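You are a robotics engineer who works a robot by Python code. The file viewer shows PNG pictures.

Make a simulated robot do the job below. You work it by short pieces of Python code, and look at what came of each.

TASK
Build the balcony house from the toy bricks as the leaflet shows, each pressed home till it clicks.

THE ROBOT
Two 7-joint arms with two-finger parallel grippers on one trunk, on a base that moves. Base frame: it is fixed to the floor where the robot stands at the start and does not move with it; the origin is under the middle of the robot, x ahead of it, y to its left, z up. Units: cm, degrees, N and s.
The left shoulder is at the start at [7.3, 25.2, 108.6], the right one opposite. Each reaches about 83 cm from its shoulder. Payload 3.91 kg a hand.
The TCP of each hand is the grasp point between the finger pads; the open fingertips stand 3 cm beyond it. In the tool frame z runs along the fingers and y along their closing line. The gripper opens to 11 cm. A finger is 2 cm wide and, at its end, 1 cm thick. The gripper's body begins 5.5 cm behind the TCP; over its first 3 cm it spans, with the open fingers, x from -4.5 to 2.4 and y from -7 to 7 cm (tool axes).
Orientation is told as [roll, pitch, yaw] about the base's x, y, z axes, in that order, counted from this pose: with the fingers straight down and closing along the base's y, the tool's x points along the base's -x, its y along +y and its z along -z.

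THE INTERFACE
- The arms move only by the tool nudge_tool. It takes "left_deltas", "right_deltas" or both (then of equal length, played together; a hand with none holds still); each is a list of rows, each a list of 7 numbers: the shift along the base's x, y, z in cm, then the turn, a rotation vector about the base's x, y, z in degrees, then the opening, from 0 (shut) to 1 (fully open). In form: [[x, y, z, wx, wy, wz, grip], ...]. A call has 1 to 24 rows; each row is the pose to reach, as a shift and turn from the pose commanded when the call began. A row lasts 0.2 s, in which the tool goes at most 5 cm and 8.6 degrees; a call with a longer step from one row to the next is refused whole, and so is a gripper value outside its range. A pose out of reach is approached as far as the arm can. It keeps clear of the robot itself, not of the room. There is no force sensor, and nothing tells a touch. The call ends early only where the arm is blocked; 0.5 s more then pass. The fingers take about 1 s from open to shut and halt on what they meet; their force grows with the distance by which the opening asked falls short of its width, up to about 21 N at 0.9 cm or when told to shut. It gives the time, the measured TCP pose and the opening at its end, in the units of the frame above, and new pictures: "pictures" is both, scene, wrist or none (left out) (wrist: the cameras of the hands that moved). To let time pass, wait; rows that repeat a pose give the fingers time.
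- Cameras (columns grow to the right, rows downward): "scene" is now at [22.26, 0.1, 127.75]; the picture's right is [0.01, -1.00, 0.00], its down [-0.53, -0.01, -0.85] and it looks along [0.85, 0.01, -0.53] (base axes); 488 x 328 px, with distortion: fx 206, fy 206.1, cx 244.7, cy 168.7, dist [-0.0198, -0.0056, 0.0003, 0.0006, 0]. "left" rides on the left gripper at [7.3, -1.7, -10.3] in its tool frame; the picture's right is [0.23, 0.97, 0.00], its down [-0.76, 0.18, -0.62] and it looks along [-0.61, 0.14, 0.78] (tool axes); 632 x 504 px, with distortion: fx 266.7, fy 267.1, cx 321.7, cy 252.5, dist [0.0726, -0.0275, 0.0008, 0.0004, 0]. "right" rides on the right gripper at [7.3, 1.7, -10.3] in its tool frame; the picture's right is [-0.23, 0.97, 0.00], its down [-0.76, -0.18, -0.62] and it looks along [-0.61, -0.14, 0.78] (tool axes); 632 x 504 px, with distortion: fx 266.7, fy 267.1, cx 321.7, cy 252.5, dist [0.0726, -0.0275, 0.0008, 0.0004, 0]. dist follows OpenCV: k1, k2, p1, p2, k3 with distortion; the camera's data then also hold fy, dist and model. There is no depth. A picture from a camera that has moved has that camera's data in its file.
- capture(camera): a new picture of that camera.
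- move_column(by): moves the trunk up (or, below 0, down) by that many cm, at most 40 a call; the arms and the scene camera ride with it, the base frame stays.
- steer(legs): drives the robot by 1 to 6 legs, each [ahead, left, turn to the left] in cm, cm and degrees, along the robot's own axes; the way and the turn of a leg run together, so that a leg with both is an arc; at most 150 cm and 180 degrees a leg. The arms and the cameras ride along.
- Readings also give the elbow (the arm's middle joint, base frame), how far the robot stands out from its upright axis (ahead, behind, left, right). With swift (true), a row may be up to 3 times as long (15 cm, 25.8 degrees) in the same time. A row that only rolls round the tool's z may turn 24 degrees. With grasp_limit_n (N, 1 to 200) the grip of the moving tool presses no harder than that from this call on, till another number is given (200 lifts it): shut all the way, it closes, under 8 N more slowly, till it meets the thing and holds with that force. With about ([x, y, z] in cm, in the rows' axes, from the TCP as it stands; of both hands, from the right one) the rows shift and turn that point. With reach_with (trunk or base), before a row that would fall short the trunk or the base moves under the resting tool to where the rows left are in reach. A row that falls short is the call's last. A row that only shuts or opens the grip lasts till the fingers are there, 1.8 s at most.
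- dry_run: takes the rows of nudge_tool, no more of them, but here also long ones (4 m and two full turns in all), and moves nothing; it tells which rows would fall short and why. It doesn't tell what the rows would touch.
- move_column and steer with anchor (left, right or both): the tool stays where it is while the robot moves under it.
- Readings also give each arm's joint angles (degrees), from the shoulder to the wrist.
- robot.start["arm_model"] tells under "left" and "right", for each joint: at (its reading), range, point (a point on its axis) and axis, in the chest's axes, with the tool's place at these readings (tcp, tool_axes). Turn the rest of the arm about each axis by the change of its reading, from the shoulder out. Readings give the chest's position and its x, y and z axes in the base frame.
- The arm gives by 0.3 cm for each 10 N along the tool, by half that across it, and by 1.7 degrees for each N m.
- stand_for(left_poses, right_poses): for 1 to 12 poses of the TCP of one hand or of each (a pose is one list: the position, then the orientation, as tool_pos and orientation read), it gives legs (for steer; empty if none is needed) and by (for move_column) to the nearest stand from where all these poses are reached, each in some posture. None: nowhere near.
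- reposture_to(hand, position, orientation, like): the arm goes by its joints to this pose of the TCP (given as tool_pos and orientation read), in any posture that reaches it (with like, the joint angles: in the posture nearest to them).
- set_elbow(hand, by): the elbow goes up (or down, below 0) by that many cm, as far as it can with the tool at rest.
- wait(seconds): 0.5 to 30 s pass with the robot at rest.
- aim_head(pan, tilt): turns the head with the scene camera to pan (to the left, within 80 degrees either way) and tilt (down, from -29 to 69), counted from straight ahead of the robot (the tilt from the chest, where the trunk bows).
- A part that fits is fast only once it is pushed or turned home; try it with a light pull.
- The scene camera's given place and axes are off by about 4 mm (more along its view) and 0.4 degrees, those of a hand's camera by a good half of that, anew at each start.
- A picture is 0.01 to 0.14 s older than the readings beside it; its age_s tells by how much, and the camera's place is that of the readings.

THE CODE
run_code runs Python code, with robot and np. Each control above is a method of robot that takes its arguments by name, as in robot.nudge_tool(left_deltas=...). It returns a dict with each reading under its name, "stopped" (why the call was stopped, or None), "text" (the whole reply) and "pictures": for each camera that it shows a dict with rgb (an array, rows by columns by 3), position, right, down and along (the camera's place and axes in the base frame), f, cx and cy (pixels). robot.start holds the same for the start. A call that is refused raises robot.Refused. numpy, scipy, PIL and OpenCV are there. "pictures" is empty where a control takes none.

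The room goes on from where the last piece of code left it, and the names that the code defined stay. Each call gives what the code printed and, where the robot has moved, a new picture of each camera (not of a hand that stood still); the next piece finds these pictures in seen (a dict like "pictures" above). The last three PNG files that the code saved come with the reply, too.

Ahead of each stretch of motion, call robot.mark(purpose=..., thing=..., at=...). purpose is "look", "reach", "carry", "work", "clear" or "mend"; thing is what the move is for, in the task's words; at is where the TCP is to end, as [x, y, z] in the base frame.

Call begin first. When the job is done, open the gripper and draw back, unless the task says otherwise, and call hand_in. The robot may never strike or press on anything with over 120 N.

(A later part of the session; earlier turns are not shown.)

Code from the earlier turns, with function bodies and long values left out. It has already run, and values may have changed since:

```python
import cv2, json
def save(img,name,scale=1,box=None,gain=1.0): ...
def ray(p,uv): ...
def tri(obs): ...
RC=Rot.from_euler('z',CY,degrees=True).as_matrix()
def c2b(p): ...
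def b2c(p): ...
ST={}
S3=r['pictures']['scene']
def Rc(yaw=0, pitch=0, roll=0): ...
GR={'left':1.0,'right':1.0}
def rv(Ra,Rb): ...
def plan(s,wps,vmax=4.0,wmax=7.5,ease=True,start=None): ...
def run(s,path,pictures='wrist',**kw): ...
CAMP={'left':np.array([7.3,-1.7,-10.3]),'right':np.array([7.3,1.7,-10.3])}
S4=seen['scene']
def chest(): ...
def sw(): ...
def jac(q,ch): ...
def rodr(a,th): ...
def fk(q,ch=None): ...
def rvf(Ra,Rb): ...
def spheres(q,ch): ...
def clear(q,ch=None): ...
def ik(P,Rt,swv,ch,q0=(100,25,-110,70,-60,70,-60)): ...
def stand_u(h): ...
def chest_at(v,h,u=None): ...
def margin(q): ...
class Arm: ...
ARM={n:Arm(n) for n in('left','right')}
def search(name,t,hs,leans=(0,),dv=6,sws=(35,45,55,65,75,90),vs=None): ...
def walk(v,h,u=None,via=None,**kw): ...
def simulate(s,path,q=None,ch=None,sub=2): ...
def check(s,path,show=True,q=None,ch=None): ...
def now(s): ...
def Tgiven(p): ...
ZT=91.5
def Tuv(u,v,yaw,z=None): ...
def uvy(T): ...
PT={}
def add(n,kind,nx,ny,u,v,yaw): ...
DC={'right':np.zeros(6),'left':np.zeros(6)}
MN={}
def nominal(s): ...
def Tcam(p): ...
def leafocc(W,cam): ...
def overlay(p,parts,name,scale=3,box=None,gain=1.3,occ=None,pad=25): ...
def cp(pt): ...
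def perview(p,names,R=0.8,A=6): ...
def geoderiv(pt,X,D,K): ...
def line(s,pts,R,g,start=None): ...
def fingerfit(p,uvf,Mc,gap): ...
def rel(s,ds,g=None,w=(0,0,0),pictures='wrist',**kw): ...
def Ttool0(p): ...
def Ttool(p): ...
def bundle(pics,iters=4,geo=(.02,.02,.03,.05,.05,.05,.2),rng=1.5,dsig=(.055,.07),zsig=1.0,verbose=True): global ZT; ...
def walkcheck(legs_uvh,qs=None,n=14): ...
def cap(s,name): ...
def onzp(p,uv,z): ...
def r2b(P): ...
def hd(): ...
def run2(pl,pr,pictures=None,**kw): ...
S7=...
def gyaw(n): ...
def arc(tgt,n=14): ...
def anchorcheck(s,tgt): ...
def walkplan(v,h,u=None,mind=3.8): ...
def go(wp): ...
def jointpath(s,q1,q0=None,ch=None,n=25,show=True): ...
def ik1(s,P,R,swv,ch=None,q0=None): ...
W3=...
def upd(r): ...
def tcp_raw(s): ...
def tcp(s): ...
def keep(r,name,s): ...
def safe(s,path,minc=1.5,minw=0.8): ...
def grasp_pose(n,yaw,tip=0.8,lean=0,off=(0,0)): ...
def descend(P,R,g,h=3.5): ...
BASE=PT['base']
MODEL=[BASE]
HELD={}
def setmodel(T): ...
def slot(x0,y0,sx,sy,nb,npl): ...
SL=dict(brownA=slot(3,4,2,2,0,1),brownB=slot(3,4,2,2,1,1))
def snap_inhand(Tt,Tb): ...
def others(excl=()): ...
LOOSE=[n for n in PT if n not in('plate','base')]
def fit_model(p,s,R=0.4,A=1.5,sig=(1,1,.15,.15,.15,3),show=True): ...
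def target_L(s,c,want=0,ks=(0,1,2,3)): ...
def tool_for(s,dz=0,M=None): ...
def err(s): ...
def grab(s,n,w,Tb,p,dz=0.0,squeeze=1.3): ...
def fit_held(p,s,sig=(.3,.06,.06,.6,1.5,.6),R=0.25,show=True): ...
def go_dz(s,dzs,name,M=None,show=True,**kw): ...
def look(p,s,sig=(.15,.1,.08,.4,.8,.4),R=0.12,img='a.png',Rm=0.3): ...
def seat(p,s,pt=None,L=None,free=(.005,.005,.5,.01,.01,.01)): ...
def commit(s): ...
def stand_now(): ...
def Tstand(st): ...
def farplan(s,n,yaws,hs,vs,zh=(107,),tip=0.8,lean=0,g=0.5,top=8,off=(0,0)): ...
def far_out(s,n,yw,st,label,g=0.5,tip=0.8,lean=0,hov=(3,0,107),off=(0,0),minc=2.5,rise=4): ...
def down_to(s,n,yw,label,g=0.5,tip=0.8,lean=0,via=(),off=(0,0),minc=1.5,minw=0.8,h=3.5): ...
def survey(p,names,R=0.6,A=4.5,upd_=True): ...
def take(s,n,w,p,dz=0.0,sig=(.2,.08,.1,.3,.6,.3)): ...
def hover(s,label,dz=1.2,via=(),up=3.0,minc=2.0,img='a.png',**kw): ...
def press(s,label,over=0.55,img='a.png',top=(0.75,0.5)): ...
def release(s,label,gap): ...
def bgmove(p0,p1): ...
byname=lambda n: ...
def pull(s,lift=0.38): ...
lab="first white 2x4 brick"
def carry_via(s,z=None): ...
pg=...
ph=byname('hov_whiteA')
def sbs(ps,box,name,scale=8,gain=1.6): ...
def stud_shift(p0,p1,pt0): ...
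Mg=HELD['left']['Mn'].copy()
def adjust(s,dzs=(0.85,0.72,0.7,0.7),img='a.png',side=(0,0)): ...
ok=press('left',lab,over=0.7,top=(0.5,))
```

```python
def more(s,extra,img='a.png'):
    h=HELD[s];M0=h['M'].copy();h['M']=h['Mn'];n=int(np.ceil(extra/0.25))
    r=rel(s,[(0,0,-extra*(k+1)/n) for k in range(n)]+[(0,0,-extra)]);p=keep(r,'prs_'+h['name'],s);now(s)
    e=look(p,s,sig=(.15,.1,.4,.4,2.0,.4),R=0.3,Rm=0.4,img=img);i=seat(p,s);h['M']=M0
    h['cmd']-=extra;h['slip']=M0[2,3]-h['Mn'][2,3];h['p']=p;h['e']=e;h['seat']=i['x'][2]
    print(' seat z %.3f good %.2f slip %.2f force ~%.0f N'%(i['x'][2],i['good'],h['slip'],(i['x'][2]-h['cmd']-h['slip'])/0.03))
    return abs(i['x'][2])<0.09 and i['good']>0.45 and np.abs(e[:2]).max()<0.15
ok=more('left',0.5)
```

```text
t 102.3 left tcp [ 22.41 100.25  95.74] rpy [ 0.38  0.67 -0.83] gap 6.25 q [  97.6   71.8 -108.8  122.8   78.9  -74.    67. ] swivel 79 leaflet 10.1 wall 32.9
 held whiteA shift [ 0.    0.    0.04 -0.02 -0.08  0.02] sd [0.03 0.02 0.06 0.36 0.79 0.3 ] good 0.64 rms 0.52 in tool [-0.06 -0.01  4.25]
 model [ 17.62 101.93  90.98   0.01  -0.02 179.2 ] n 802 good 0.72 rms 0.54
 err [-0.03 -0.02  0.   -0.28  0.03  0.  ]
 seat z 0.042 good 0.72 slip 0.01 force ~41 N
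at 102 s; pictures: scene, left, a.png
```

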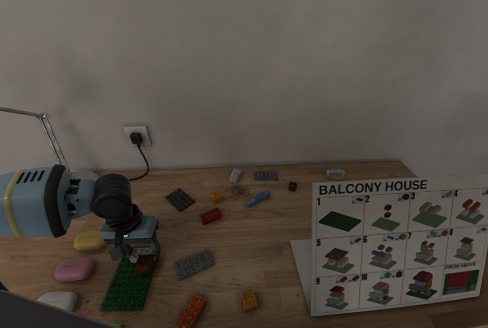

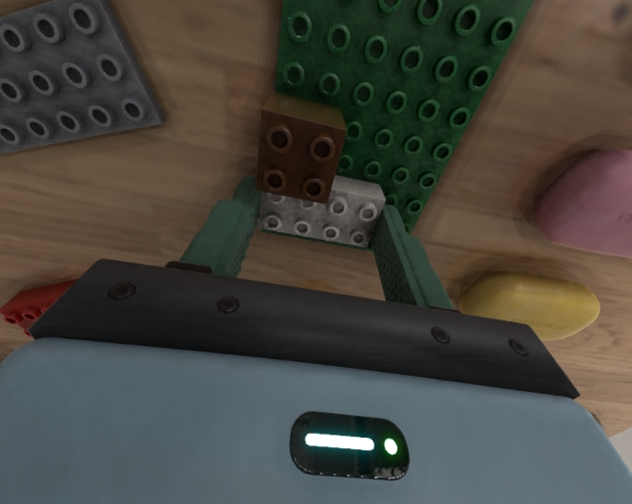

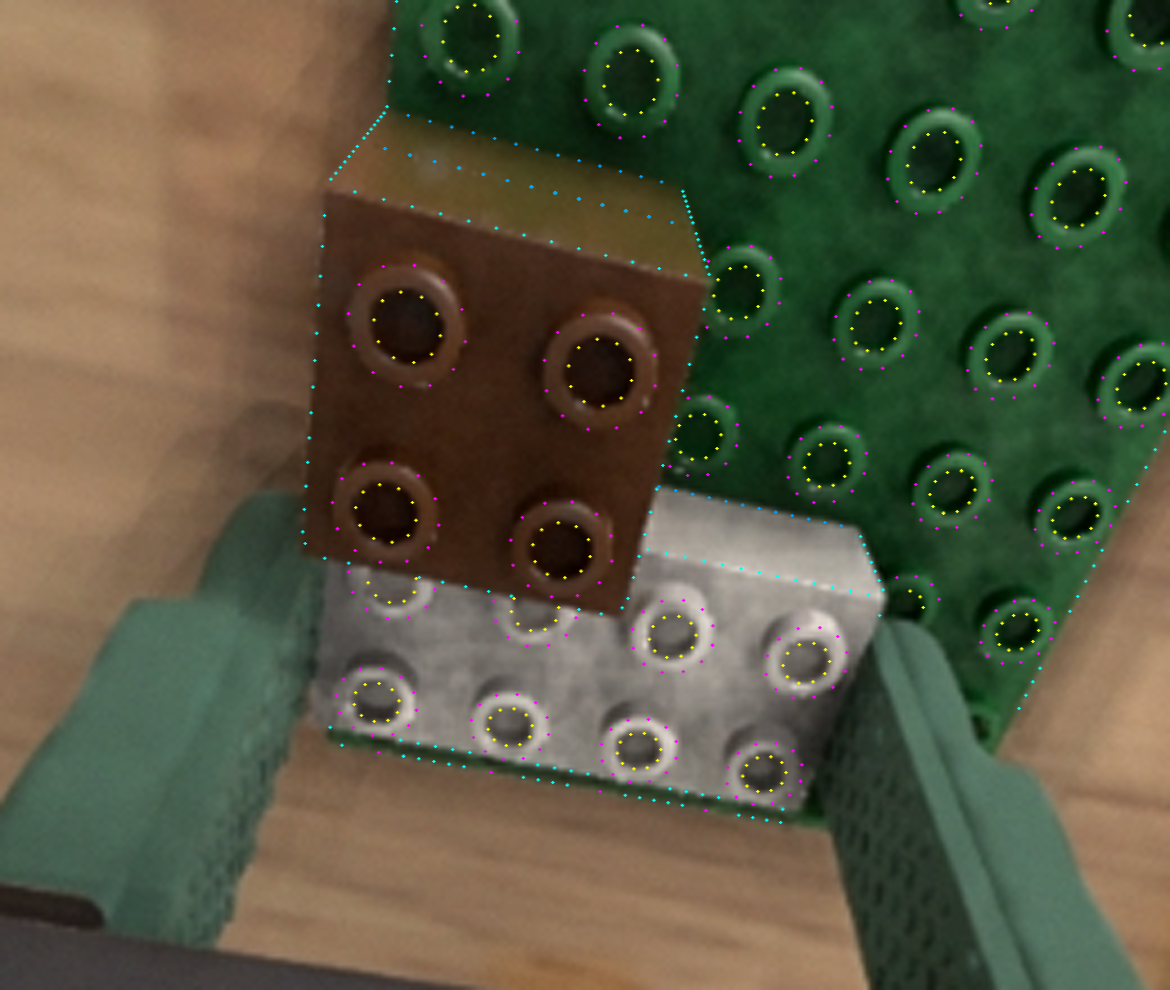

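```python
if pull('left'): release('left',lab,8.0);now('left')
# gripper body's width from the hand camera
Mc=MN['left']@dT(DC['left'])
def toolpt(uv,axis,val):
    q=dict(W3,position=Mc[:3,3],right=Mc[:3,0],down=Mc[:3,1],along=Mc[:3,2]);d=ray(q,uv);t=(val-Mc[axis,3])/d[:,axis];return Mc[:3,3]+d*t[:,None]
print('rail lower corners',toolpt([(99,259),(530,323)],2,-5.5),'upper',toolpt([(29,329),(580,395)],0,2.2))
save(S7['rgb'],'a.png',10,(290,110,350,170),1.7);save(S4['rgb'],'b.png',10,(75,100,135,160),1.7);save(S3['rgb'],'c.png',10,(40,65,100,125),1.7)
```

```text
pull: hand rose 0.40, model shift in camera [ 0.    0.    0.02  0.04 -0.29  0.03] good 0.72; seat z 0.048 good 0.72
 background says the hand rose 0.47
t 104.0 left tcp [ 22.54 100.3   95.93] rpy [ 0.1  0.8 -0.8] gap 7.95 q [  97.5   72.3 -108.4  123.3   79.   -74.2   67. ] swivel 80 leaflet 10.1 wall 33.0
rail lower corners [[ 2.22 -5.54 -5.5 ]
 [ 2.32  5.5  -5.5 ]] upper [[ 2.2  -5.55 -7.33]
 [ 2.2   5.56 -7.35]]
at 104 s; pictures: scene, left, a.png, b.png, c.png
```

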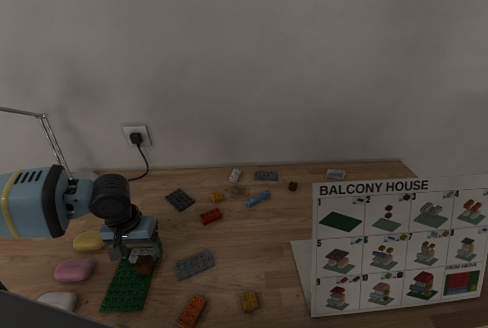

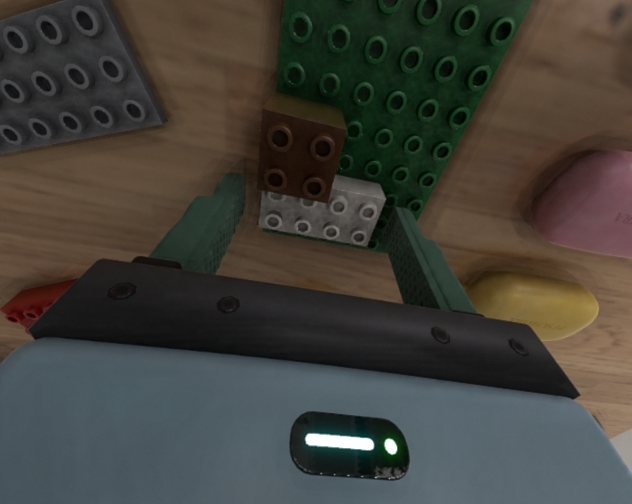

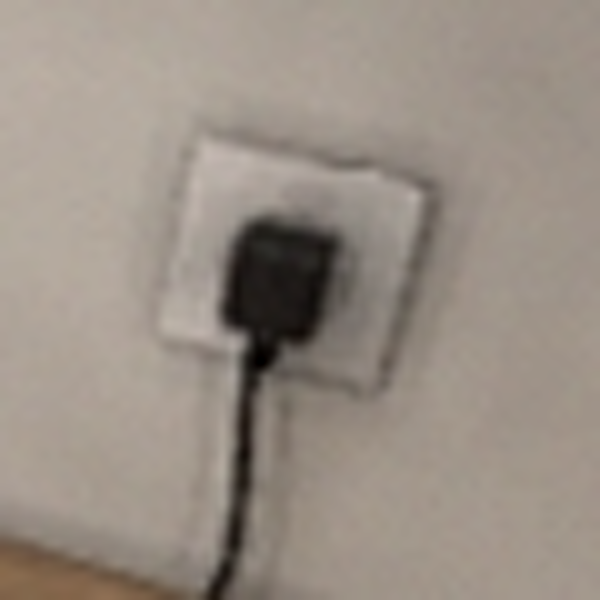

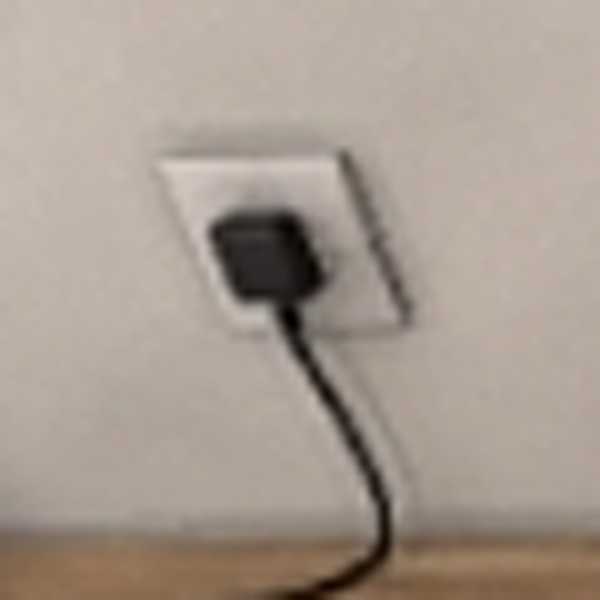

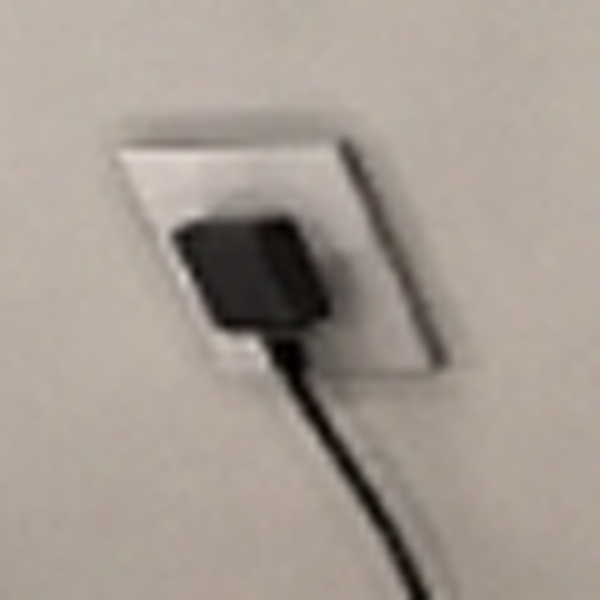

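```python
for a,b,c in(((20.3,13.8),(15.8,15.8),(11.8,15)),((38.5,39.5),(41.3,32.5),(44.7,36.8)),((43.8,18.2),(35,15),(35,13.8))):
    t=tri([(S7,np.array([289.5,109.5])+a),(S4,np.array([74.5,99.5])+b),(S3,np.array([39.5,64.5])+c)]);print(b2c(t[0]),t[1])
def spheres(s,q,cp_,cR):
    p,R,pts,axs=s.fk(q,cp_,cR);S,E,W=pts[:,1],pts[:,3],pts[:,5];C=[];r=[]
    for a in np.linspace(0,1,9): C.append(S+(E-S)*a);r.append(6.5)
    n=(E-W)/np.linalg.norm(E-W,axis=1)[:,None]
    for d,r_ in((3,4.8),(6,5.2),(10,7.3),(13,7.3),(16,7.2),(19,6.6),(22,6),(26,5.5)): C.append(W+n*d);r.append(r_)
    for d in(-2,2): C.append(W+axs[:,5]*d);r.append(4.4)
    C.append(p-R[:,:,2]*13);r.append(4.6)
    for y in(-5.3,-2,2,5.3):
        for x in(-4.2,2.0):
            for z in(-5.8,-10.5): C.append(p+R@np.array([x,y,z]));r.append(0.45)
    C.append(p+R@(CAMP[s.name]+[0.9,0,-1.2]));r.append(2.8)
    for y in(-1,1):
        for z,r_ in((2,0.8),(-1,1.1),(-4.5,1.2)): C.append(p+R@np.array([0,y*(GAPC[0]/2+0.7),z]));r.append(r_)
    return np.stack(C,1),np.array(r)
Arm.spheres=spheres;GAPC=[7.8]
y=gyaw('whiteB');print(uvy(PT['whiteB']['T']))
o=farplan('left','whiteB',[y,y-180],(-40,-48,-55,-65),(56,62,68,74,80),g=0.7,top=16)
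```

```text
[ 61.73 115.34 111.31] [array([-0.5,  0.7]), array([ 0.4, -0.2]), array([-0.3, -0.6])]
[ 61.73 106.74 103.03] [array([-0.2,  0.4]), array([ 0.2, -0.3]), array([-0.2, -0.1])]
[ 62.53 107.12 111.26] [array([-0.5,  0.7]), array([ 0.1, -0.2]), array([-0. , -0.5])]
[54.94 74.71 90.97 -0.   -0.   70.34]
min h v yaw zh | pre walk grasp wall margin | q
[[   0.5  -55.    80.    70.3  107.     0.5    1.1   24.4    0.4   18.6   89.7   55.2 -100.9   39.8  101.   -74.4  109. ]
 [   0.5  -55.    80.  -109.7  107.     0.5    1.1   24.4    1.1   18.6   89.9   55.2 -101.3   39.8  101.2  -74.3  -71.1]
 [  -1.   -48.    68.  -109.7  107.    -1.    -0.5   20.8    1.1   18.7   90.5   59.7 -102.4   45.1  101.   -73.4  -77.3]
 [  -1.   -48.    68.    70.3  107.    -1.    -0.5   20.8    0.4   18.6   90.3   59.7 -101.9   45.1  100.7  -73.5  102.7]
 [  -1.6  -40.    56.  -109.7  107.    -1.6   -1.1   14.3    1.1   18.6   89.6   57.9 -101.6   39.2  102.1  -74.1  -89.5]
 [  -1.6  -40.    56.    70.3  107.    -1.6   -1.1   14.3    0.4   18.7   89.4   57.9 -101.2   39.3  101.8  -74.2   90.5]
 [  -3.6  -55.    74.  -109.7  107.    -3.6   -3.    23.5    1.1   18.6   91.2   64.9 -103.8   49.3  101.3  -72.4  -71.6]
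 [  -3.6  -55.    74.    70.3  107.    -3.6   -3.    23.5    0.4   18.6   90.9   64.9 -103.1   49.3  100.9  -72.6  108.4]
 [  -4.1  -65.    56.    70.3  107.     0.1   -4.1   11.1    0.4   17.3  110.8  102.8 -120.7   61.6   96.9  -72.1   93.8]
 [  -4.1  -65.    56.  -109.7  107.     0.1   -4.1   11.1    1.1   17.3  111.2  102.9 -120.9   61.5   96.7  -72.2  -86.3]
 [  -4.4  -65.    62.    70.3  107.    -2.5   -4.4   14.9    0.4   17.9  105.2   97.1 -118.3   64.1   99.2  -70.   101. ]
 [  -4.4  -65.    62.  -109.7  107.    -2.5   -4.4   14.9    1.1   17.8  106.1   97.2 -119.    64.1   99.   -70.2  -79. ]
 [  -4.7  -65.    68.    70.3  107.    -4.    -4.7   18.6    0.4   18.2  100.    90.6 -114.6   64.1  100.6  -69.1  106.9]
 [  -4.7  -65.    68.  -109.7  107.    -4.1   -4.7   18.6    1.1   18.4  100.9   90.6 -115.5   64.1  100.6  -69.2  -73.1]
 [  -4.8  -48.    62.    70.3  107.    -4.8   -4.3   17.7    0.4   18.6   90.7   66.8 -103.5   48.7  101.7  -72.4   98.8]
 [  -4.8  -48.    62.  -109.7  107.    -4.8   -4.3   17.7    1.1   18.6   91.1   66.8 -104.2   48.7  102.1  -72.2  -81.3]]
at 104 s; pictures: none, as the robot has not moved
```

```python
def farplan2(s,n,yaws,hs,vs,ride,tip=0.8,lean=0,g=0.5,top=8,off=(0,0),zh=101,back=3):
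    A=ARM[s];s0=stand_now();out=[];p0,R0_=tcp(s)
    for h in hs:
        for v in vs:
            st=(stand_u(h)-0.5,v,h);ch=chest_at(v,h,st[0]);Mv=Tstand(s0)@inv(Tstand(st))
            for yw in yaws:
                P,R=grasp_pose(n,yw,tip,lean,off)
                if np.linalg.norm(ch[0]+ch[1]@A.P[1]-(P-19*R[:,2]))>62.5: continue
                for rd in ride:
                    Pr=c2b(rd);pre=(ap(Mv,Pr[None])[0],Mv[:3,:3]@R)
                    pa=plan(s,[(p0+[0,0,4],None,g),(pre[0],pre[1],g)],vmax=8,wmax=15);qs=simulate(s,pa,sub=1);c1=A.clear(qs,*chest())
                    sw_=np.array([A.clear(qs[-1:],*chest_at(a[1],a[2],a[0])) for a in arc(st,10)])[:,:,0]
                    Ph=P-RC@[back,0,0];Ph[2]=zh
                    pb=plan(s,[(Ph,R,g),(P,R,g)],start=(Pr,R));q2=simulate(s,pb,qs[-1],ch,sub=1);c2=A.clear(q2,*ch)
                    mg=min(A.margin(qs).min(),A.margin(q2).min())
                    out.append((min(c1[0].min(),sw_[:,0].min(),c2[0].min()),h,v,yw,rd[0],rd[1],c1[0].min(),sw_[:,0].min(),c2[0].min(),min(sw_[:,1].min(),c2[1].min()),mg,*q2[-1]))
    out=np.array(out);out=out[out[:,10]>2];out=out[np.argsort(-out[:,0])]
    print('min h v yaw ride | pre walk grasp wall margin | q');print(out[:top].round(1));return out
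o=farplan2('left','whiteB',[y-180],(-42,-48,-54,-60),(58,64,70,76),[(24,76,107),(32,72,107)],g=0.7,top=14)
```

```text
min h v yaw ride | pre walk grasp wall margin | q
[[  10.4  -42.    58.  -109.7   24.    76.    10.4   11.1   12.2    1.1    7.6   91.3   59.  -105.7   40.6  104.6  -72.9  -87.7]
 [  10.4  -48.    58.  -109.7   24.    76.    10.4   11.1   12.2    1.1    5.2   94.    69.9 -110.4   48.1  106.   -70.6  -85.9]
 [  10.4  -48.    64.  -109.7   24.    76.    10.4   11.1   12.2    1.1    5.7   92.5   63.9 -107.    46.8  103.9  -71.8  -80.6]
 [  10.4  -48.    70.  -109.7   24.    76.    10.4   11.1   12.2    1.1    8.7   91.1   56.2 -104.    41.8  102.6  -73.4  -77.4]
 [  10.4  -54.    58.  -109.7   24.    76.    10.4   11.2   12.2    1.1    2.7   98.9   80.2 -116.7   54.   106.4  -68.8  -85. ]
 [  10.4  -54.    64.  -109.7   24.    76.    10.4   11.2   12.2    1.1    2.8   95.9   74.7 -112.1   53.9  104.6  -69.7  -78.9]
 [  10.4  -54.    70.  -109.7   24.    76.    10.4   11.2   12.2    1.1    5.    93.4   67.8 -108.1   50.8  103.4  -71.1  -74.6]
 [   9.6  -60.    58.  -109.7   32.    72.     9.6    9.7   12.     1.1   11.1  106.3   91.  -122.1   58.7  103.2  -69.2  -84.4]
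 [   9.4  -60.    70.  -109.7   32.    72.     9.4   10.1   12.     1.1   16.    97.1   78.7 -112.8   57.8  103.3  -69.3  -72.9]
 [   9.4  -48.    70.  -109.7   32.    72.     9.4   10.    12.     1.1   18.1   90.9   56.2 -103.4   41.8  102.2  -73.6  -77.3]
 [   9.2  -60.    76.  -109.7   24.    76.    10.4    9.2   12.2    1.1    5.3   94.2   71.  -109.2   53.1  103.3  -70.5  -69.5]
 [   9.2  -54.    70.  -109.7   32.    72.     9.2    9.8   12.     1.1   17.7   93.1   67.8 -107.4   50.8  103.1  -71.3  -74.5]
 [   9.   -48.    64.  -109.7   32.    72.     9.     9.7   12.     1.1   17.7   92.1   63.9 -106.2   46.8  103.4  -72.   -80.5]
 [   9.   -54.    64.  -109.7   32.    72.     9.     9.7   12.     1.1   16.1   95.3   74.7 -111.2   53.9  104.2  -69.9  -78.9]]
at 104 s; pictures: none, as the robot has not moved
```

```python
def ride_out(s,n,yw,st,rd,label,g=0.5,lean=0,minc=2.5,rise=4,tip=0.8):
    P,R=grasp_pose(n,yw,tip,lean);Mv=Tstand(stand_now())@inv(Tstand(st));p0=tcp(s)[0]
    pa=plan(s,[(p0+[0,0,rise],None,None),(ap(Mv,c2b(rd)[None])[0],Mv[:3,:3]@R,g)])
    if not safe(s,pa,minc): return False
    robot.mark(purpose="reach",thing=label,at=list(map(float,P)))
    run(s,pa,pictures=None);now(s)
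    return step(st,minc)
def step(st,minc=2.5):
    wp=walkplan(st[1],st[2],st[0]);o=walkcheck(wp)
    if min(o['left'][0],o['right'][0])<minc or min(o['left'][1],o['right'][1])<2: print('walk NOT RUN');return False
    go(wp);return True
def grab(s,n,w,Tb,p,dz=0.0,squeeze=1.3):
    g=max(0,(w-squeeze)/11);Tt=Ttool(p).copy();Tt[2,3]+=dz
    r=rel(s,[(0,0,dz)]*3,g=g)
    HELD[s]=dict(pt=dict(PT[n]),M=snap_inhand(Tt,Tb),w=w,name=n);HELD[s]['pt'].pop('grp',None)
    if n in LOOSE: LOOSE.remove(n)
    return keep(r,'g_'+n,s)
n='whiteB';lab="second white 2x4 brick";yw=gyaw(n)-180
if ride_out('left',n,yw,(stand_u(-48)-0.5,68,-48),(32,72,107),lab,g=0.7,rise=5):
    P,R=grasp_pose(n,yw);Ph=P-RC@[2.5,0,0];Ph[2]=100.5
    path=plan('left',[(Ph+[0,0,0.6],R,0.7)])+[(Ph+[0,0,0.1],R,0.7),(Ph,R,0.7)]
    if safe('left',path):
        r=run('left',path);now('left');p=keep(r,'hv_'+n,'left');survey(p,[n,'grayB','blue','round'])
        overlay(p,[PT[k] for k in(n,'grayB','blue')],'a.png',2.4,(0,0,632,340),1.4)
```

```text
rows 13 leaflet 9.3 (row 12) wall 30.0 margin [ 60.  62.  40.  18.  73.  25. 105.] end q [ 110.   85. -101.  118.   91.  -90.  -29.] swivel 90
t 107.1 left tcp [ 25.53 109.3  106.92] rpy [  0.3   0.2 -77. ] gap 7.79 q [108.7  85.2 -98.8 118.3  90.6 -90.2 -28.7] swivel 90 leaflet 9.4 wall 30.1
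  walk left leaflet 10.1 wall 24.2 legs 4.2 tcp end [ 31.45  71.77 107.34]
  walk right leaflet 18.5 wall 58.4 legs 4.2 tcp end [-34.05  16.39 126.34]
t 109.5 stand [-23.87  68.07] -48.8
rows 9 leaflet 11.5 (row 0) wall 3.6 margin [ 62.  62.  45.  30.  68.  26. 105.] end q [ 100.   69. -102.   64.   96.  -79.  -67.] swivel 80
t 111.5 left tcp [ 52.48  74.76 100.61] rpy [   0.2    0.  -109.5] gap 7.79 q [ 100.    69.6 -102.    63.9   95.3  -79.7  -66.9] swivel 80 leaflet 23.9 wall 3.5
  seen whiteB [-0.04  0.02  0.12] good 0.92
at 111 s; pictures: scene, right, left, a.png
```

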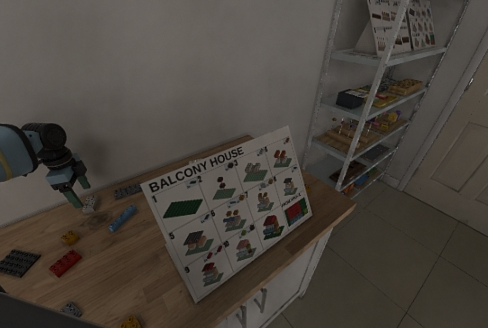

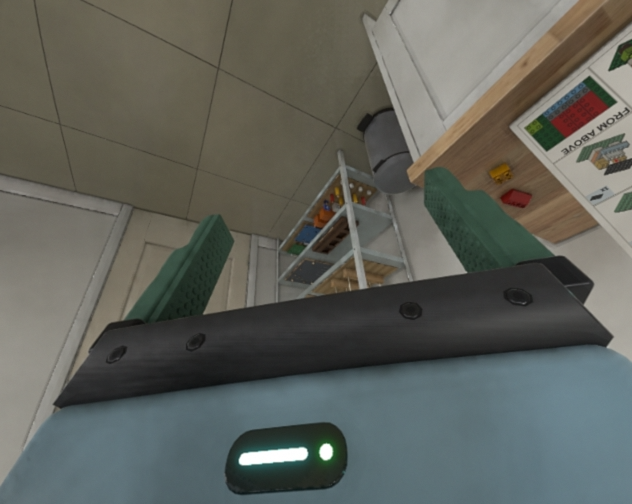

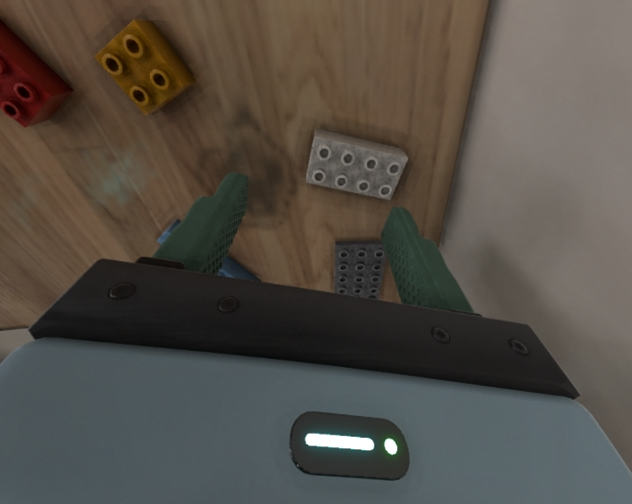

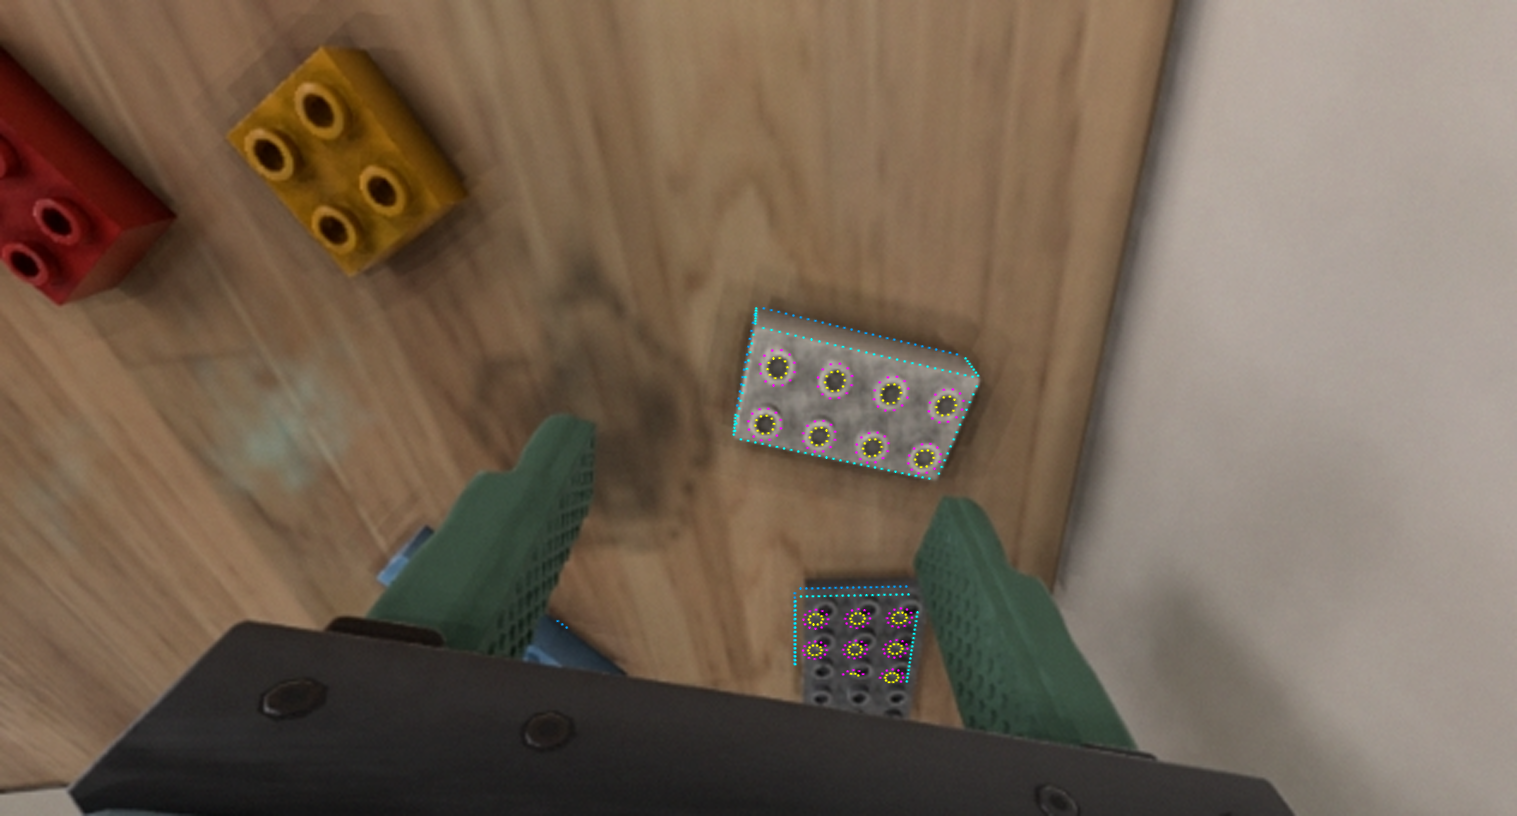

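```python
print('back edge',onzp(p,np.array([(1176,0),(1110,340),(1060,570)])/2.4,ZT))
pt=cp(PT['grayB']);Tc=Tcam(p);M,sc=coarse(p,Tc,Ttool(p),[pt],[pt],None,0.9,3,st=0.08);pt['T']=M@pt['T'];i=refine(p,Tc,Ttool(p),[pt],[pt],None,[1,1,.001,.01,.01,10]);print('grayB',uvy(pt['T']),i['good'])
if i['good']>0.55: PT['grayB']['T']=pt['T']
yw=gyaw(n)-180;P,R=grasp_pose(n,yw,off=(0,-0.2))
p=down_to('left',n,yw,lab,g=0.7,off=(0,-0.2),via=[(P+[0,0,4.2]-RC@[0.4,0,0],R,0.7)],h=3.0)
if p and p['good']>0.5:
    pg=take('left',n,6.37,p);HELD['left']['L']=target_L('left',SL['whiteR'],ks=(0,2))
    p0,R0_=tcp('left')
    path=plan('left',[(p0+RC@[-0.8,0,2.5],None,None),(c2b([46,73,103]),None,None),(c2b([31,72,107]),Rc(-80),None)])
    if safe('left',path,minw=0.5):
        robot.mark(purpose="carry",thing=lab,at=list(map(float,tool_for('left')[0])))
        r=run('left',path);now('left');p=keep(r,'c_'+n,'left');fit_held(p,'left',sig=(.1,.1,.3,.3,.6,.3),R=0.2)
```

```text
back edge [[62.49 82.21 90.97]
 [62.64 75.   90.97]
 [62.58 66.7  90.97]]
grayB [54.84 62.48 90.97  0.   -0.   -5.87] 0.8905660377358491
rows 3 leaflet 21.6 (row 2) wall 1.4 margin [72. 80. 45. 49. 64. 36. 98.] end q [  92.   63. -102.   51.  100.  -73.  -74.] swivel 74
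t 112.5 left tcp [54.97 74.81 94.76] rpy [   0.2   -0.1 -109.5] gap 7.79 q [  90.9   62.5 -100.7   49.3   99.2  -73.4  -74.8] swivel 75 leaflet 21.4 wall 1.1
 pre whiteB [54.94 74.72 90.96 70.24] was [54.9  74.73 70.46] good 0.82 in tool [-0.03  0.06  3.8 ]
 gap 6.25
 held whiteB shift [ 0.02 -0.03 -0.03  0.01 -0.27 -0.01] sd [0.03 0.01 0.05 0.28 0.49 0.24] good 0.78 rms 0.45 in tool [-0.06 -0.03  3.82]
rows 9 leaflet 8.8 (row 8) wall 1.8 margin [ 62.  60.  46.  23.  67.  24. 100.] end q [108.  87. -97. 121.  91. -91.   3.] swivel 90
t 115.7 left tcp [ 30.96  72.14 106.92] rpy [ -0.4   0.  -80.1] gap 6.25 q [104.9  86.7 -94.9 120.4  91.  -90.7   2.4] swivel 90 leaflet 8.9 wall 24.7
 held whiteB shift [ 0.02 -0.   -0.34 -0.    0.16  0.02] sd [0.03 0.01 0.05 0.27 0.45 0.23] good 0.84 rms 0.46 in tool [-0.07 -0.03  4.17]
at 116 s; pictures: scene, left
```

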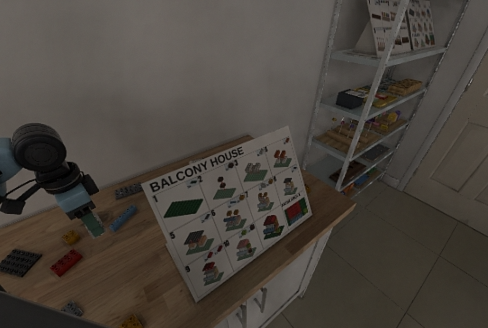

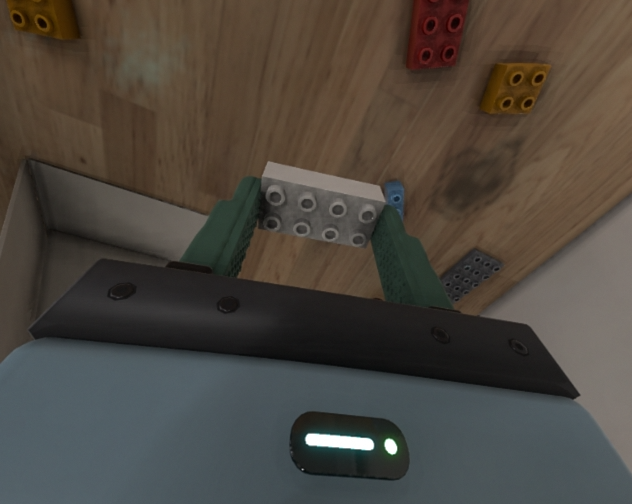

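```python
HELD['left']['M']=HELD['left']['Mn']
def hover(s,label,dz=1.2,via=(),up=3.0,minc=2.0,img='a.png',side=(0,0),**kw):
    P,R=tool_for(s,dz);sv=BASE['T'][:3,:3]@np.array([side[0],side[1],0]);P=P+sv
    path=plan(s,list(via)+[(P+[0,0,up]+sv,R,None)])
    zs=list(np.arange(up-1.2,0.5,-1.3))+[0.4,0.1,0,0]
    path+=[(P+[0,0,z]+sv*z/up,R,GR[s]) for z in zs]
    if not safe(s,path,minc): return None
    robot.mark(purpose="carry",thing=label,at=list(map(float,tool_for(s)[0])))
    r=run(s,path);now(s);p=keep(r,'hov_'+HELD[s]['name'],s)
    k=dict(sig=(.1,.1,.3,.3,.6,.3),R=0.25);k.update(kw)
    e=look(p,s,img=img,Rm=0.5,**k);return p
HOME=(-19.0,77,-14)
robot.mark(purpose="carry",thing=lab,at=list(map(float,tool_for('left')[0])))
if step(HOME):
    p=hover('left',lab,dz=1.0,up=4.5,side=(0.35,0))
```

```text
walk left leaflet 8.3 wall 24.8 legs 3.7 tcp end [ 23.71 111.14 107.21]
  walk right leaflet 17.2 wall 57.0 legs 3.7 tcp end [  1.65  28.63 126.2 ]
t 118.4 stand [-18.81  77.3 ] -14.3
rows 14 leaflet 9.3 (row 0) wall 32.0 margin [66. 61. 43.  4. 74. 25. 94.] end q [  92.   74. -104.  137.   73.  -77.   78.] swivel 82
t 121.3 left tcp [ 15.53 100.4   96.56] rpy [ 0.3  0.1 -1.1] gap 6.25 q [  91.1   74.2 -103.5  137.    73.1  -77.8   77.9] swivel 82 leaflet 10.9 wall 40.3
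 held whiteB shift [-0.01  0.01  0.01 -0.    0.08 -0.01] sd [0.03 0.01 0.05 0.27 0.46 0.23] good 0.78 rms 0.51 in tool [-0.07 -0.02  4.16]
 model [ 17.59 101.96  90.97   0.     0.01 179.22] n 733 good 0.82 rms 0.49
 err [ 0.43  0.07  1.04 -0.29 -0.08 -0.35]
at 121 s; pictures: scene, right, left, a.png
```

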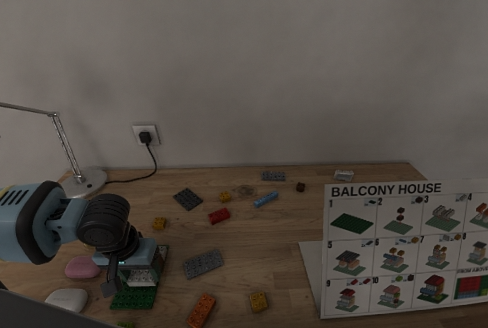

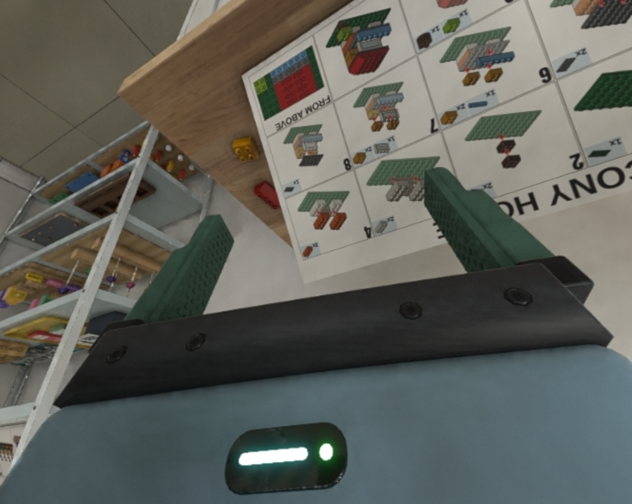

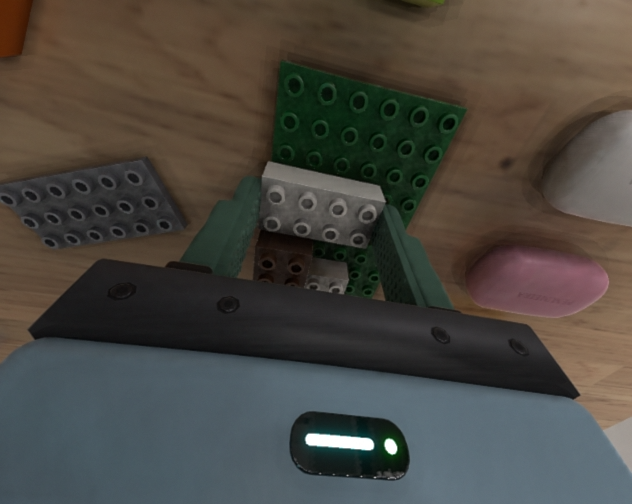

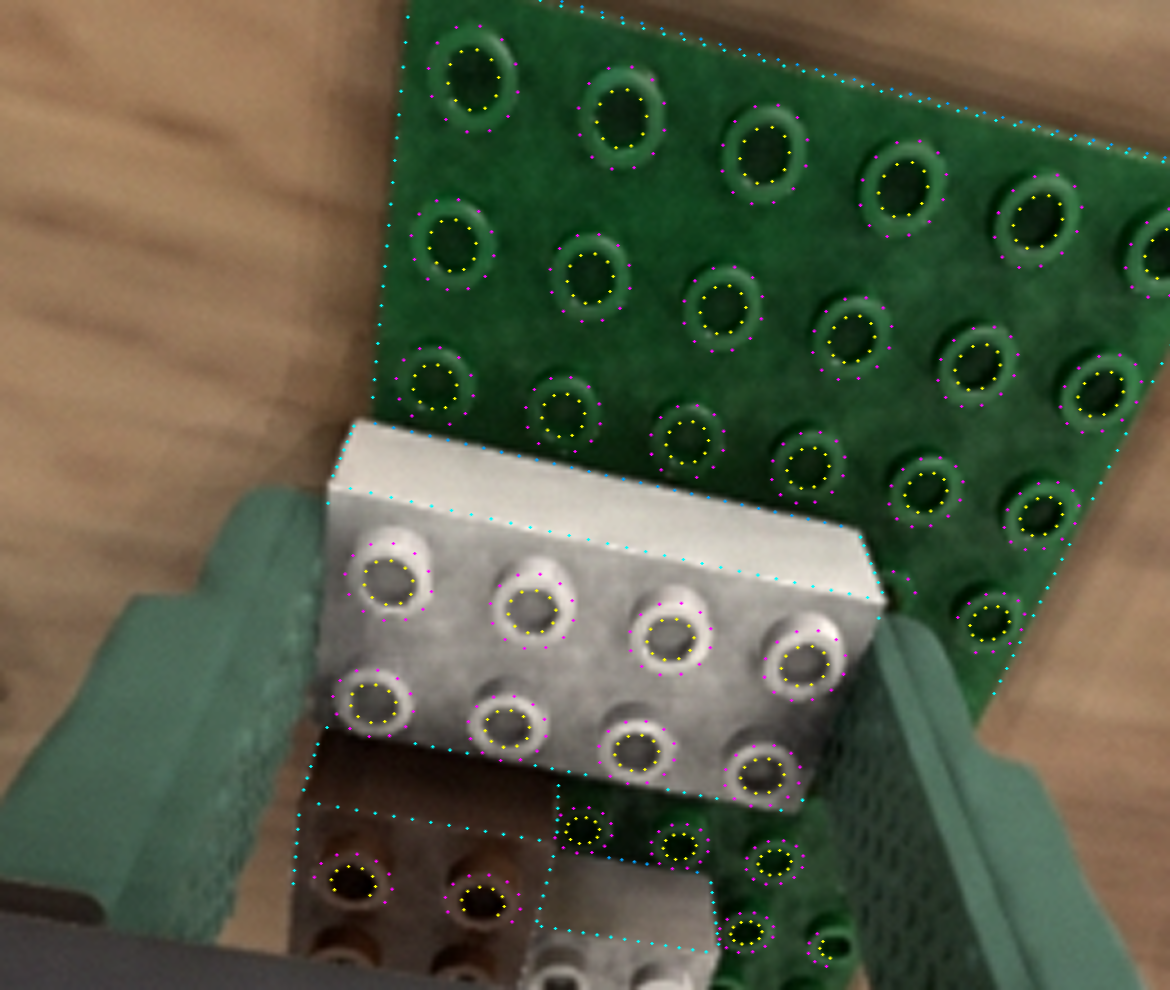

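```python
def finish(s,lab,gap,over,top=(0.8,0.68,0.6,0.48),extra=(0.4,),lift=0.38):
    ok=press(s,lab,over=over,top=top);h=HELD[s];print(' slip %.2f'%h['slip'])
    for x in extra:
        if not ok and np.abs(h['e'][:2]).max()<0.1 and 0.08<h['seat']<0.36: ok=more(s,x)
    if ok and pull(s,lift): release(s,lab,gap);now(s);return True
    print('NOT FINISHED');return False
ok=finish('left',lab,8.0,1.2)
```

```text
t 123.7 left tcp [ 15.84 100.41  95.31] rpy [ 0.06 -0.22 -0.53] gap 6.3 q [  89.    73.5 -103.9  135.3   71.   -75.9   78. ] swivel 82 leaflet 10.9 wall 40.0
 held whiteB shift [0.04 0.01 0.27 0.05 0.   0.  ] sd [0.03 0.01 0.06 0.36 0.71 0.28] good 0.75 rms 0.52 in tool [-0.1  -0.01  3.89]
 model [ 17.53 101.98  90.96   0.     0.   179.46] n 655 good 0.77 rms 0.54
 err [-0.04 -0.01 -0.04 -0.12  0.23  0.01]
 seat z 0.017 good 0.75
 slip 0.27
 pull: hand rose 0.37, model shift in camera [-0.01 -0.01  0.01 -0.07  0.08  0.  ] good 0.75; seat z 0.010 good 0.73
 background says the hand rose 0.32
t 125.4 left tcp [ 15.95 100.4   95.31] rpy [-0.3  0.  -0.7] gap 7.95 q [  88.8   73.8 -103.6  135.3   71.3  -75.7   77.6] swivel 82 leaflet 10.8 wall 39.7
at 125 s; pictures: scene, left, a.png
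```

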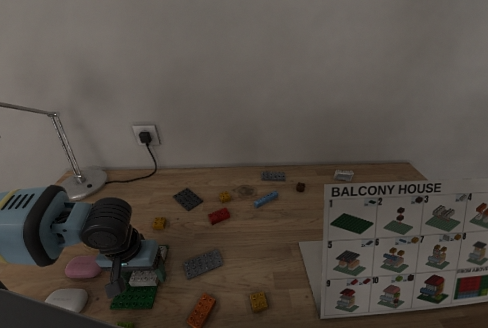

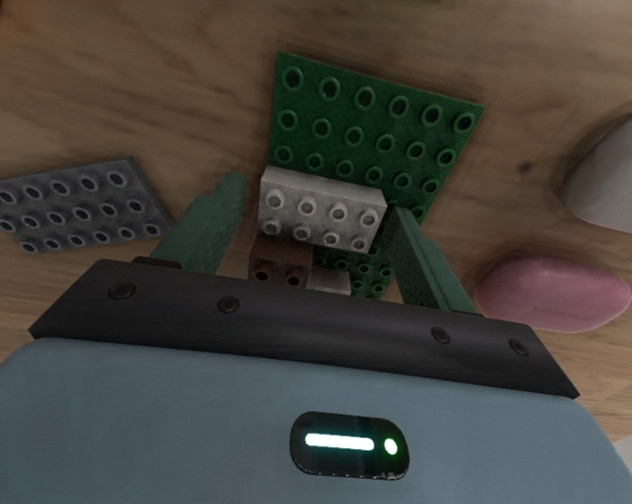

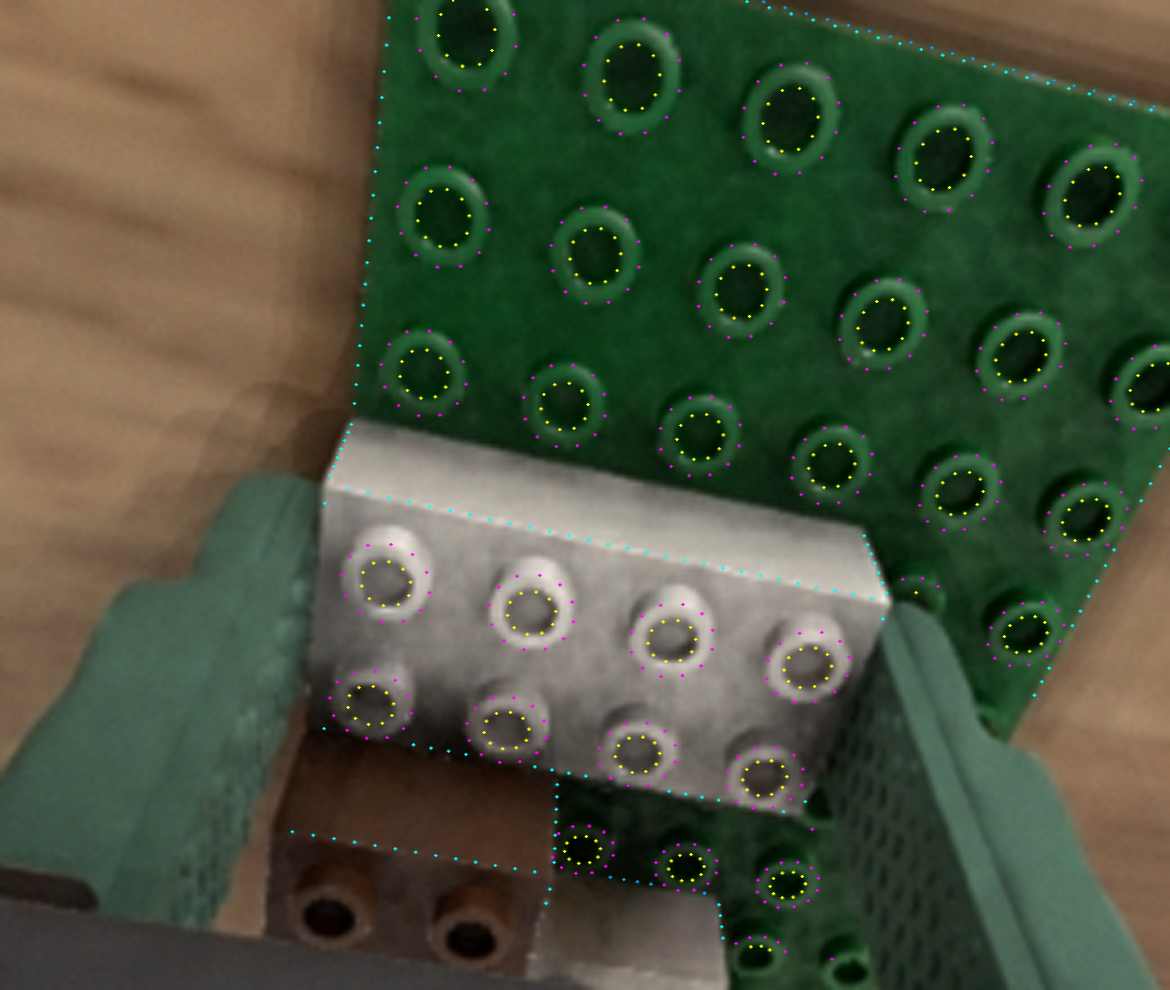

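```python
def near_via(s,P,R,g,rise=4.5,z=None):
    p0,R0_=tcp(s);m=(p0+P)/2;m[2]=max(p0[2]+rise+1.5,P[2]+7) if z is None else z
    return [(p0+[0,0,rise],None,None),(m,cv2.Rodrigues(rvf(R0_,R)*0.55)[0]@R0_,g)]
def peek(s,n,yw,label,g,via=None,h=4.5,lean=0,tip=0.8,names=(),R_=1.2,A_=7.5,minc=2.0):
    P,R=grasp_pose(n,yw,tip,lean)
    via=near_via(s,P,R,g) if via is None else list(via)
    path=plan(s,via+[(P+[0,0,h+0.3],R,g)])+[(P+[0,0,h],R,g)]
    if not safe(s,path,minc): return None
    robot.mark(purpose="reach",thing=label,at=list(map(float,P)))
    r=run(s,path);now(s);p=keep(r,'hv_'+n,s);survey(p,[n],R_,A_);survey(p,list(names));return p
def liftoff(s):
    p0,R0_=tcp(s);return [(p0+[0,0,z],R0_,GR[s]) for z in(0.3,1.0)]
def hover(s,label,dz=1.2,via=(),up=3.0,minc=2.0,img='a.png',side=(0,0),lift=False,**kw):
    P,R=tool_for(s,dz);sv=BASE['T'][:3,:3]@np.array([side[0],side[1],0]);P=P+sv
    pre=liftoff(s) if lift else []
    path=pre+plan(s,list(via)+[(P+[0,0,up]+sv,R,None)],start=pre[-1][:2] if pre else None)
    zs=list(np.arange(up-1.2,0.5,-1.3))+[0.4,0.1,0,0]
    path+=[(P+[0,0,z]+sv*z/up,R,GR[s]) for z in zs]
    if not safe(s,path,minc): return None
    robot.mark(purpose="carry",thing=label,at=list(map(float,tool_for(s)[0])))
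    r=run(s,path);now(s);p=keep(r,'hov_'+HELD[s]['name'],s)
    k=dict(sig=(.1,.1,.3,.3,.6,.3),R=0.25);k.update(kw)
    e=look(p,s,img=img,Rm=0.5,**k);return p
n='orangeA';lab="first orange 2x4 brick"
for yw in(63,-117):
    P,R=grasp_pose(n,yw);check('left',plan('left',near_via('left',P,R,.75)+descend(P,R,.75)))
```

```text
rows 12 leaflet 8.0 (row 6) wall 37.2 margin [75. 65. 45. -0. 84. 28. -5.] end q [  81.   42. -100.  139.   65.  -87.  177.] swivel 93
rows 19 leaflet 7.9 (row 10) wall 36.6 margin [73. 63. 39. -0. 83. 31. 95.] end q [  90.   40. -108.  140.   67.  -80.   -0.] swivel 86
at 125 s; pictures: none, as the robot has not moved
```

```python
p0,R0_=tcp('left');up_=plan('left',[(p0+[0,0,6.5],None,0.75)]);q1=simulate('left',up_)[-1]
for st in((-25,77,-14),(-25,73,-14),(-24,72,-5),(-23,76,0)):
    ch=chest_at(st[1],st[2],st[0]);Mv=Tstand(st)@inv(Tstand(stand_now()));s0=(ap(Mv,up_[-1][0][None])[0],Mv[:3,:3]@R0_);print(st,b2c(s0[0]))
    for yw in(63,-117):
        P,R=grasp_pose(n,yw);c,w,qs=check('left',plan('left',descend(P,R,.75,4.5),start=s0),q=q1,ch=ch)
        check('left',plan('left',[(P+[0,0,5],R,.5),(c2b([16,100,103]),Rc(0),.5),(c2b([16,100,97]),Rc(0),.5)],start=(P,R)),q=qs[-1],ch=ch)
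```

```text
(-25, 77, -14) [  9.67 100.21 101.81]
rows 11 leaflet 13.3 (row 3) wall 44.2 margin [74. 68. 48.  5. 82. 30.  7.] end q [ 85.  45. -99. 130.  70. -82. 164.] swivel 89
rows 13 leaflet 13.3 (row 4) wall 39.9 margin [74. 69. 49. 10. 78. 28.  7.] end q [ 90.  70. -98. 124.  78. -78.  70.] swivel 84
rows 18 leaflet 13.2 (row 6) wall 43.8 margin [73. 67. 41.  5. 82. 31. 98.] end q [  92.   44. -106.  130.   72.  -77.  -14.] swivel 84
rows 20 leaflet 13.2 (row 7) wall 39.9 margin [ 70.  68.  43.  10.  78.  31. 102.] end q [  93.   70. -102.  124.   79.  -77.   70.] swivel 83
(-25, 73, -14) [  9.67  96.21 101.81]
rows 11 leaflet 15.7 (row 5) wall 46.4 margin [74. 73. 47.  4. 82. 30. 12.] end q [  86.   53. -100.  134.   69.  -81.  160.] swivel 87
rows 13 leaflet 15.7 (row 3) wall 40.0 margin [73. 69. 47.  7. 78. 30. 12.] end q [  91.   77. -100.  124.   79.  -77.   63.] swivel 82
rows 18 leaflet 15.7 (row 9) wall 46.1 margin [73. 72. 40.  4. 82. 31. 98.] end q [  91.   52. -107.  134.   71.  -77.  -19.] swivel 83
rows 20 leaflet 15.7 (row 4) wall 40.0 margin [ 70.  69.  42.   7.  78.  31. 109.] end q [  94.   76. -103.  124.   79.  -76.   63.] swivel 82
(-24, 72, -5) [  6.61 100.35 101.81]
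rows 10 leaflet 16.4 (row 9) wall 47.0 margin [74. 68. 47.  5. 82. 30. 17.] end q [  86.   45. -100.  129.   71.  -81.  154.] swivel 88
rows 13 leaflet 16.8 (row 0) wall 40.1 margin [72. 68. 48. 12. 77. 30. 17.] end q [ 92.  65. -99. 118.  80. -78.  59.] swivel 84
rows 19 leaflet 18.0 (row 12) wall 47.3 margin [73. 67. 41.  5. 82. 31. 98.] end q [  92.   44. -106.  129.   73.  -77.  -24.] swivel 84
rows 20 leaflet 18.0 (row 3) wall 40.1 margin [ 70.  68.  43.  12.  77.  31. 113.] end q [  94.   65. -101.  118.   81.  -77.   59.] swivel 83
(-23, 76, 0) [  5.02 106.91 101.81]
rows 10 leaflet 16.4 (row 9) wall 47.1 margin [74. 55. 47.  5. 82. 29. 15.] end q [  86.   32. -100.  124.   72.  -83.  156.] swivel 91
rows 13 leaflet 16.5 (row 4) wall 40.0 margin [72. 55. 49. 17. 77. 29. 15.] end q [ 92.  53. -98. 116.  80. -79.  64.] swivel 85
rows 20 leaflet 16.5 (row 10) wall 47.0 margin [73. 54. 41.  5. 82. 31. 97.] end q [  92.   31. -106.  124.   75.  -77.  -22.] swivel 85
rows 20 leaflet 16.5 (row 7) wall 40.0 margin [ 71.  54.  43.  17.  77.  31. 108.] end q [  93.   53. -101.  116.   81.  -78.   64.] swivel 84
at 125 s; pictures: none, as the robot has not moved
```

```python
P,R=grasp_pose(n,63)
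robot.mark(purpose="reach",thing=lab,at=list(map(float,P)))
run('left',up_,pictures=None)
HOME=(-24.5,74,-10)
if step(HOME):
    p=peek('left',n,63,lab,0.75,via=[],names=['yelA','grayA'])
    overlay(p,[PT[k] for k in(n,'yelA','grayA')],'a.png',2.4,(0,0,632,340),1.4)
```

```text
walk left leaflet 11.4 wall 39.8 legs 3.4 tcp end [  8.55  99.43 101.86]
  walk right leaflet 17.0 wall 56.8 legs 3.4 tcp end [ -0.4   27.15 125.95]
t 128.3 stand [-24.7   74.06] -9.7
rows 10 leaflet 15.9 (row 5) wall 46.5 margin [75. 70. 50.  5. 83. 29. 12.] end q [ 90.  47. -95. 133.  77. -86. 160.] swivel 90
t 130.8 left tcp [ 8.13 85.63 99.48] rpy [ 0.   0.2 62.9] gap 8.28 q [ 89.7  47.1 -95.  133.1  77.6 -85.5 159.6] swivel 90 leaflet 16.3 wall 46.6
  seen orangeA [ 0.53 -0.12 -2.5 ] good 0.85
at 131 s; pictures: scene, right, left, a.png
```

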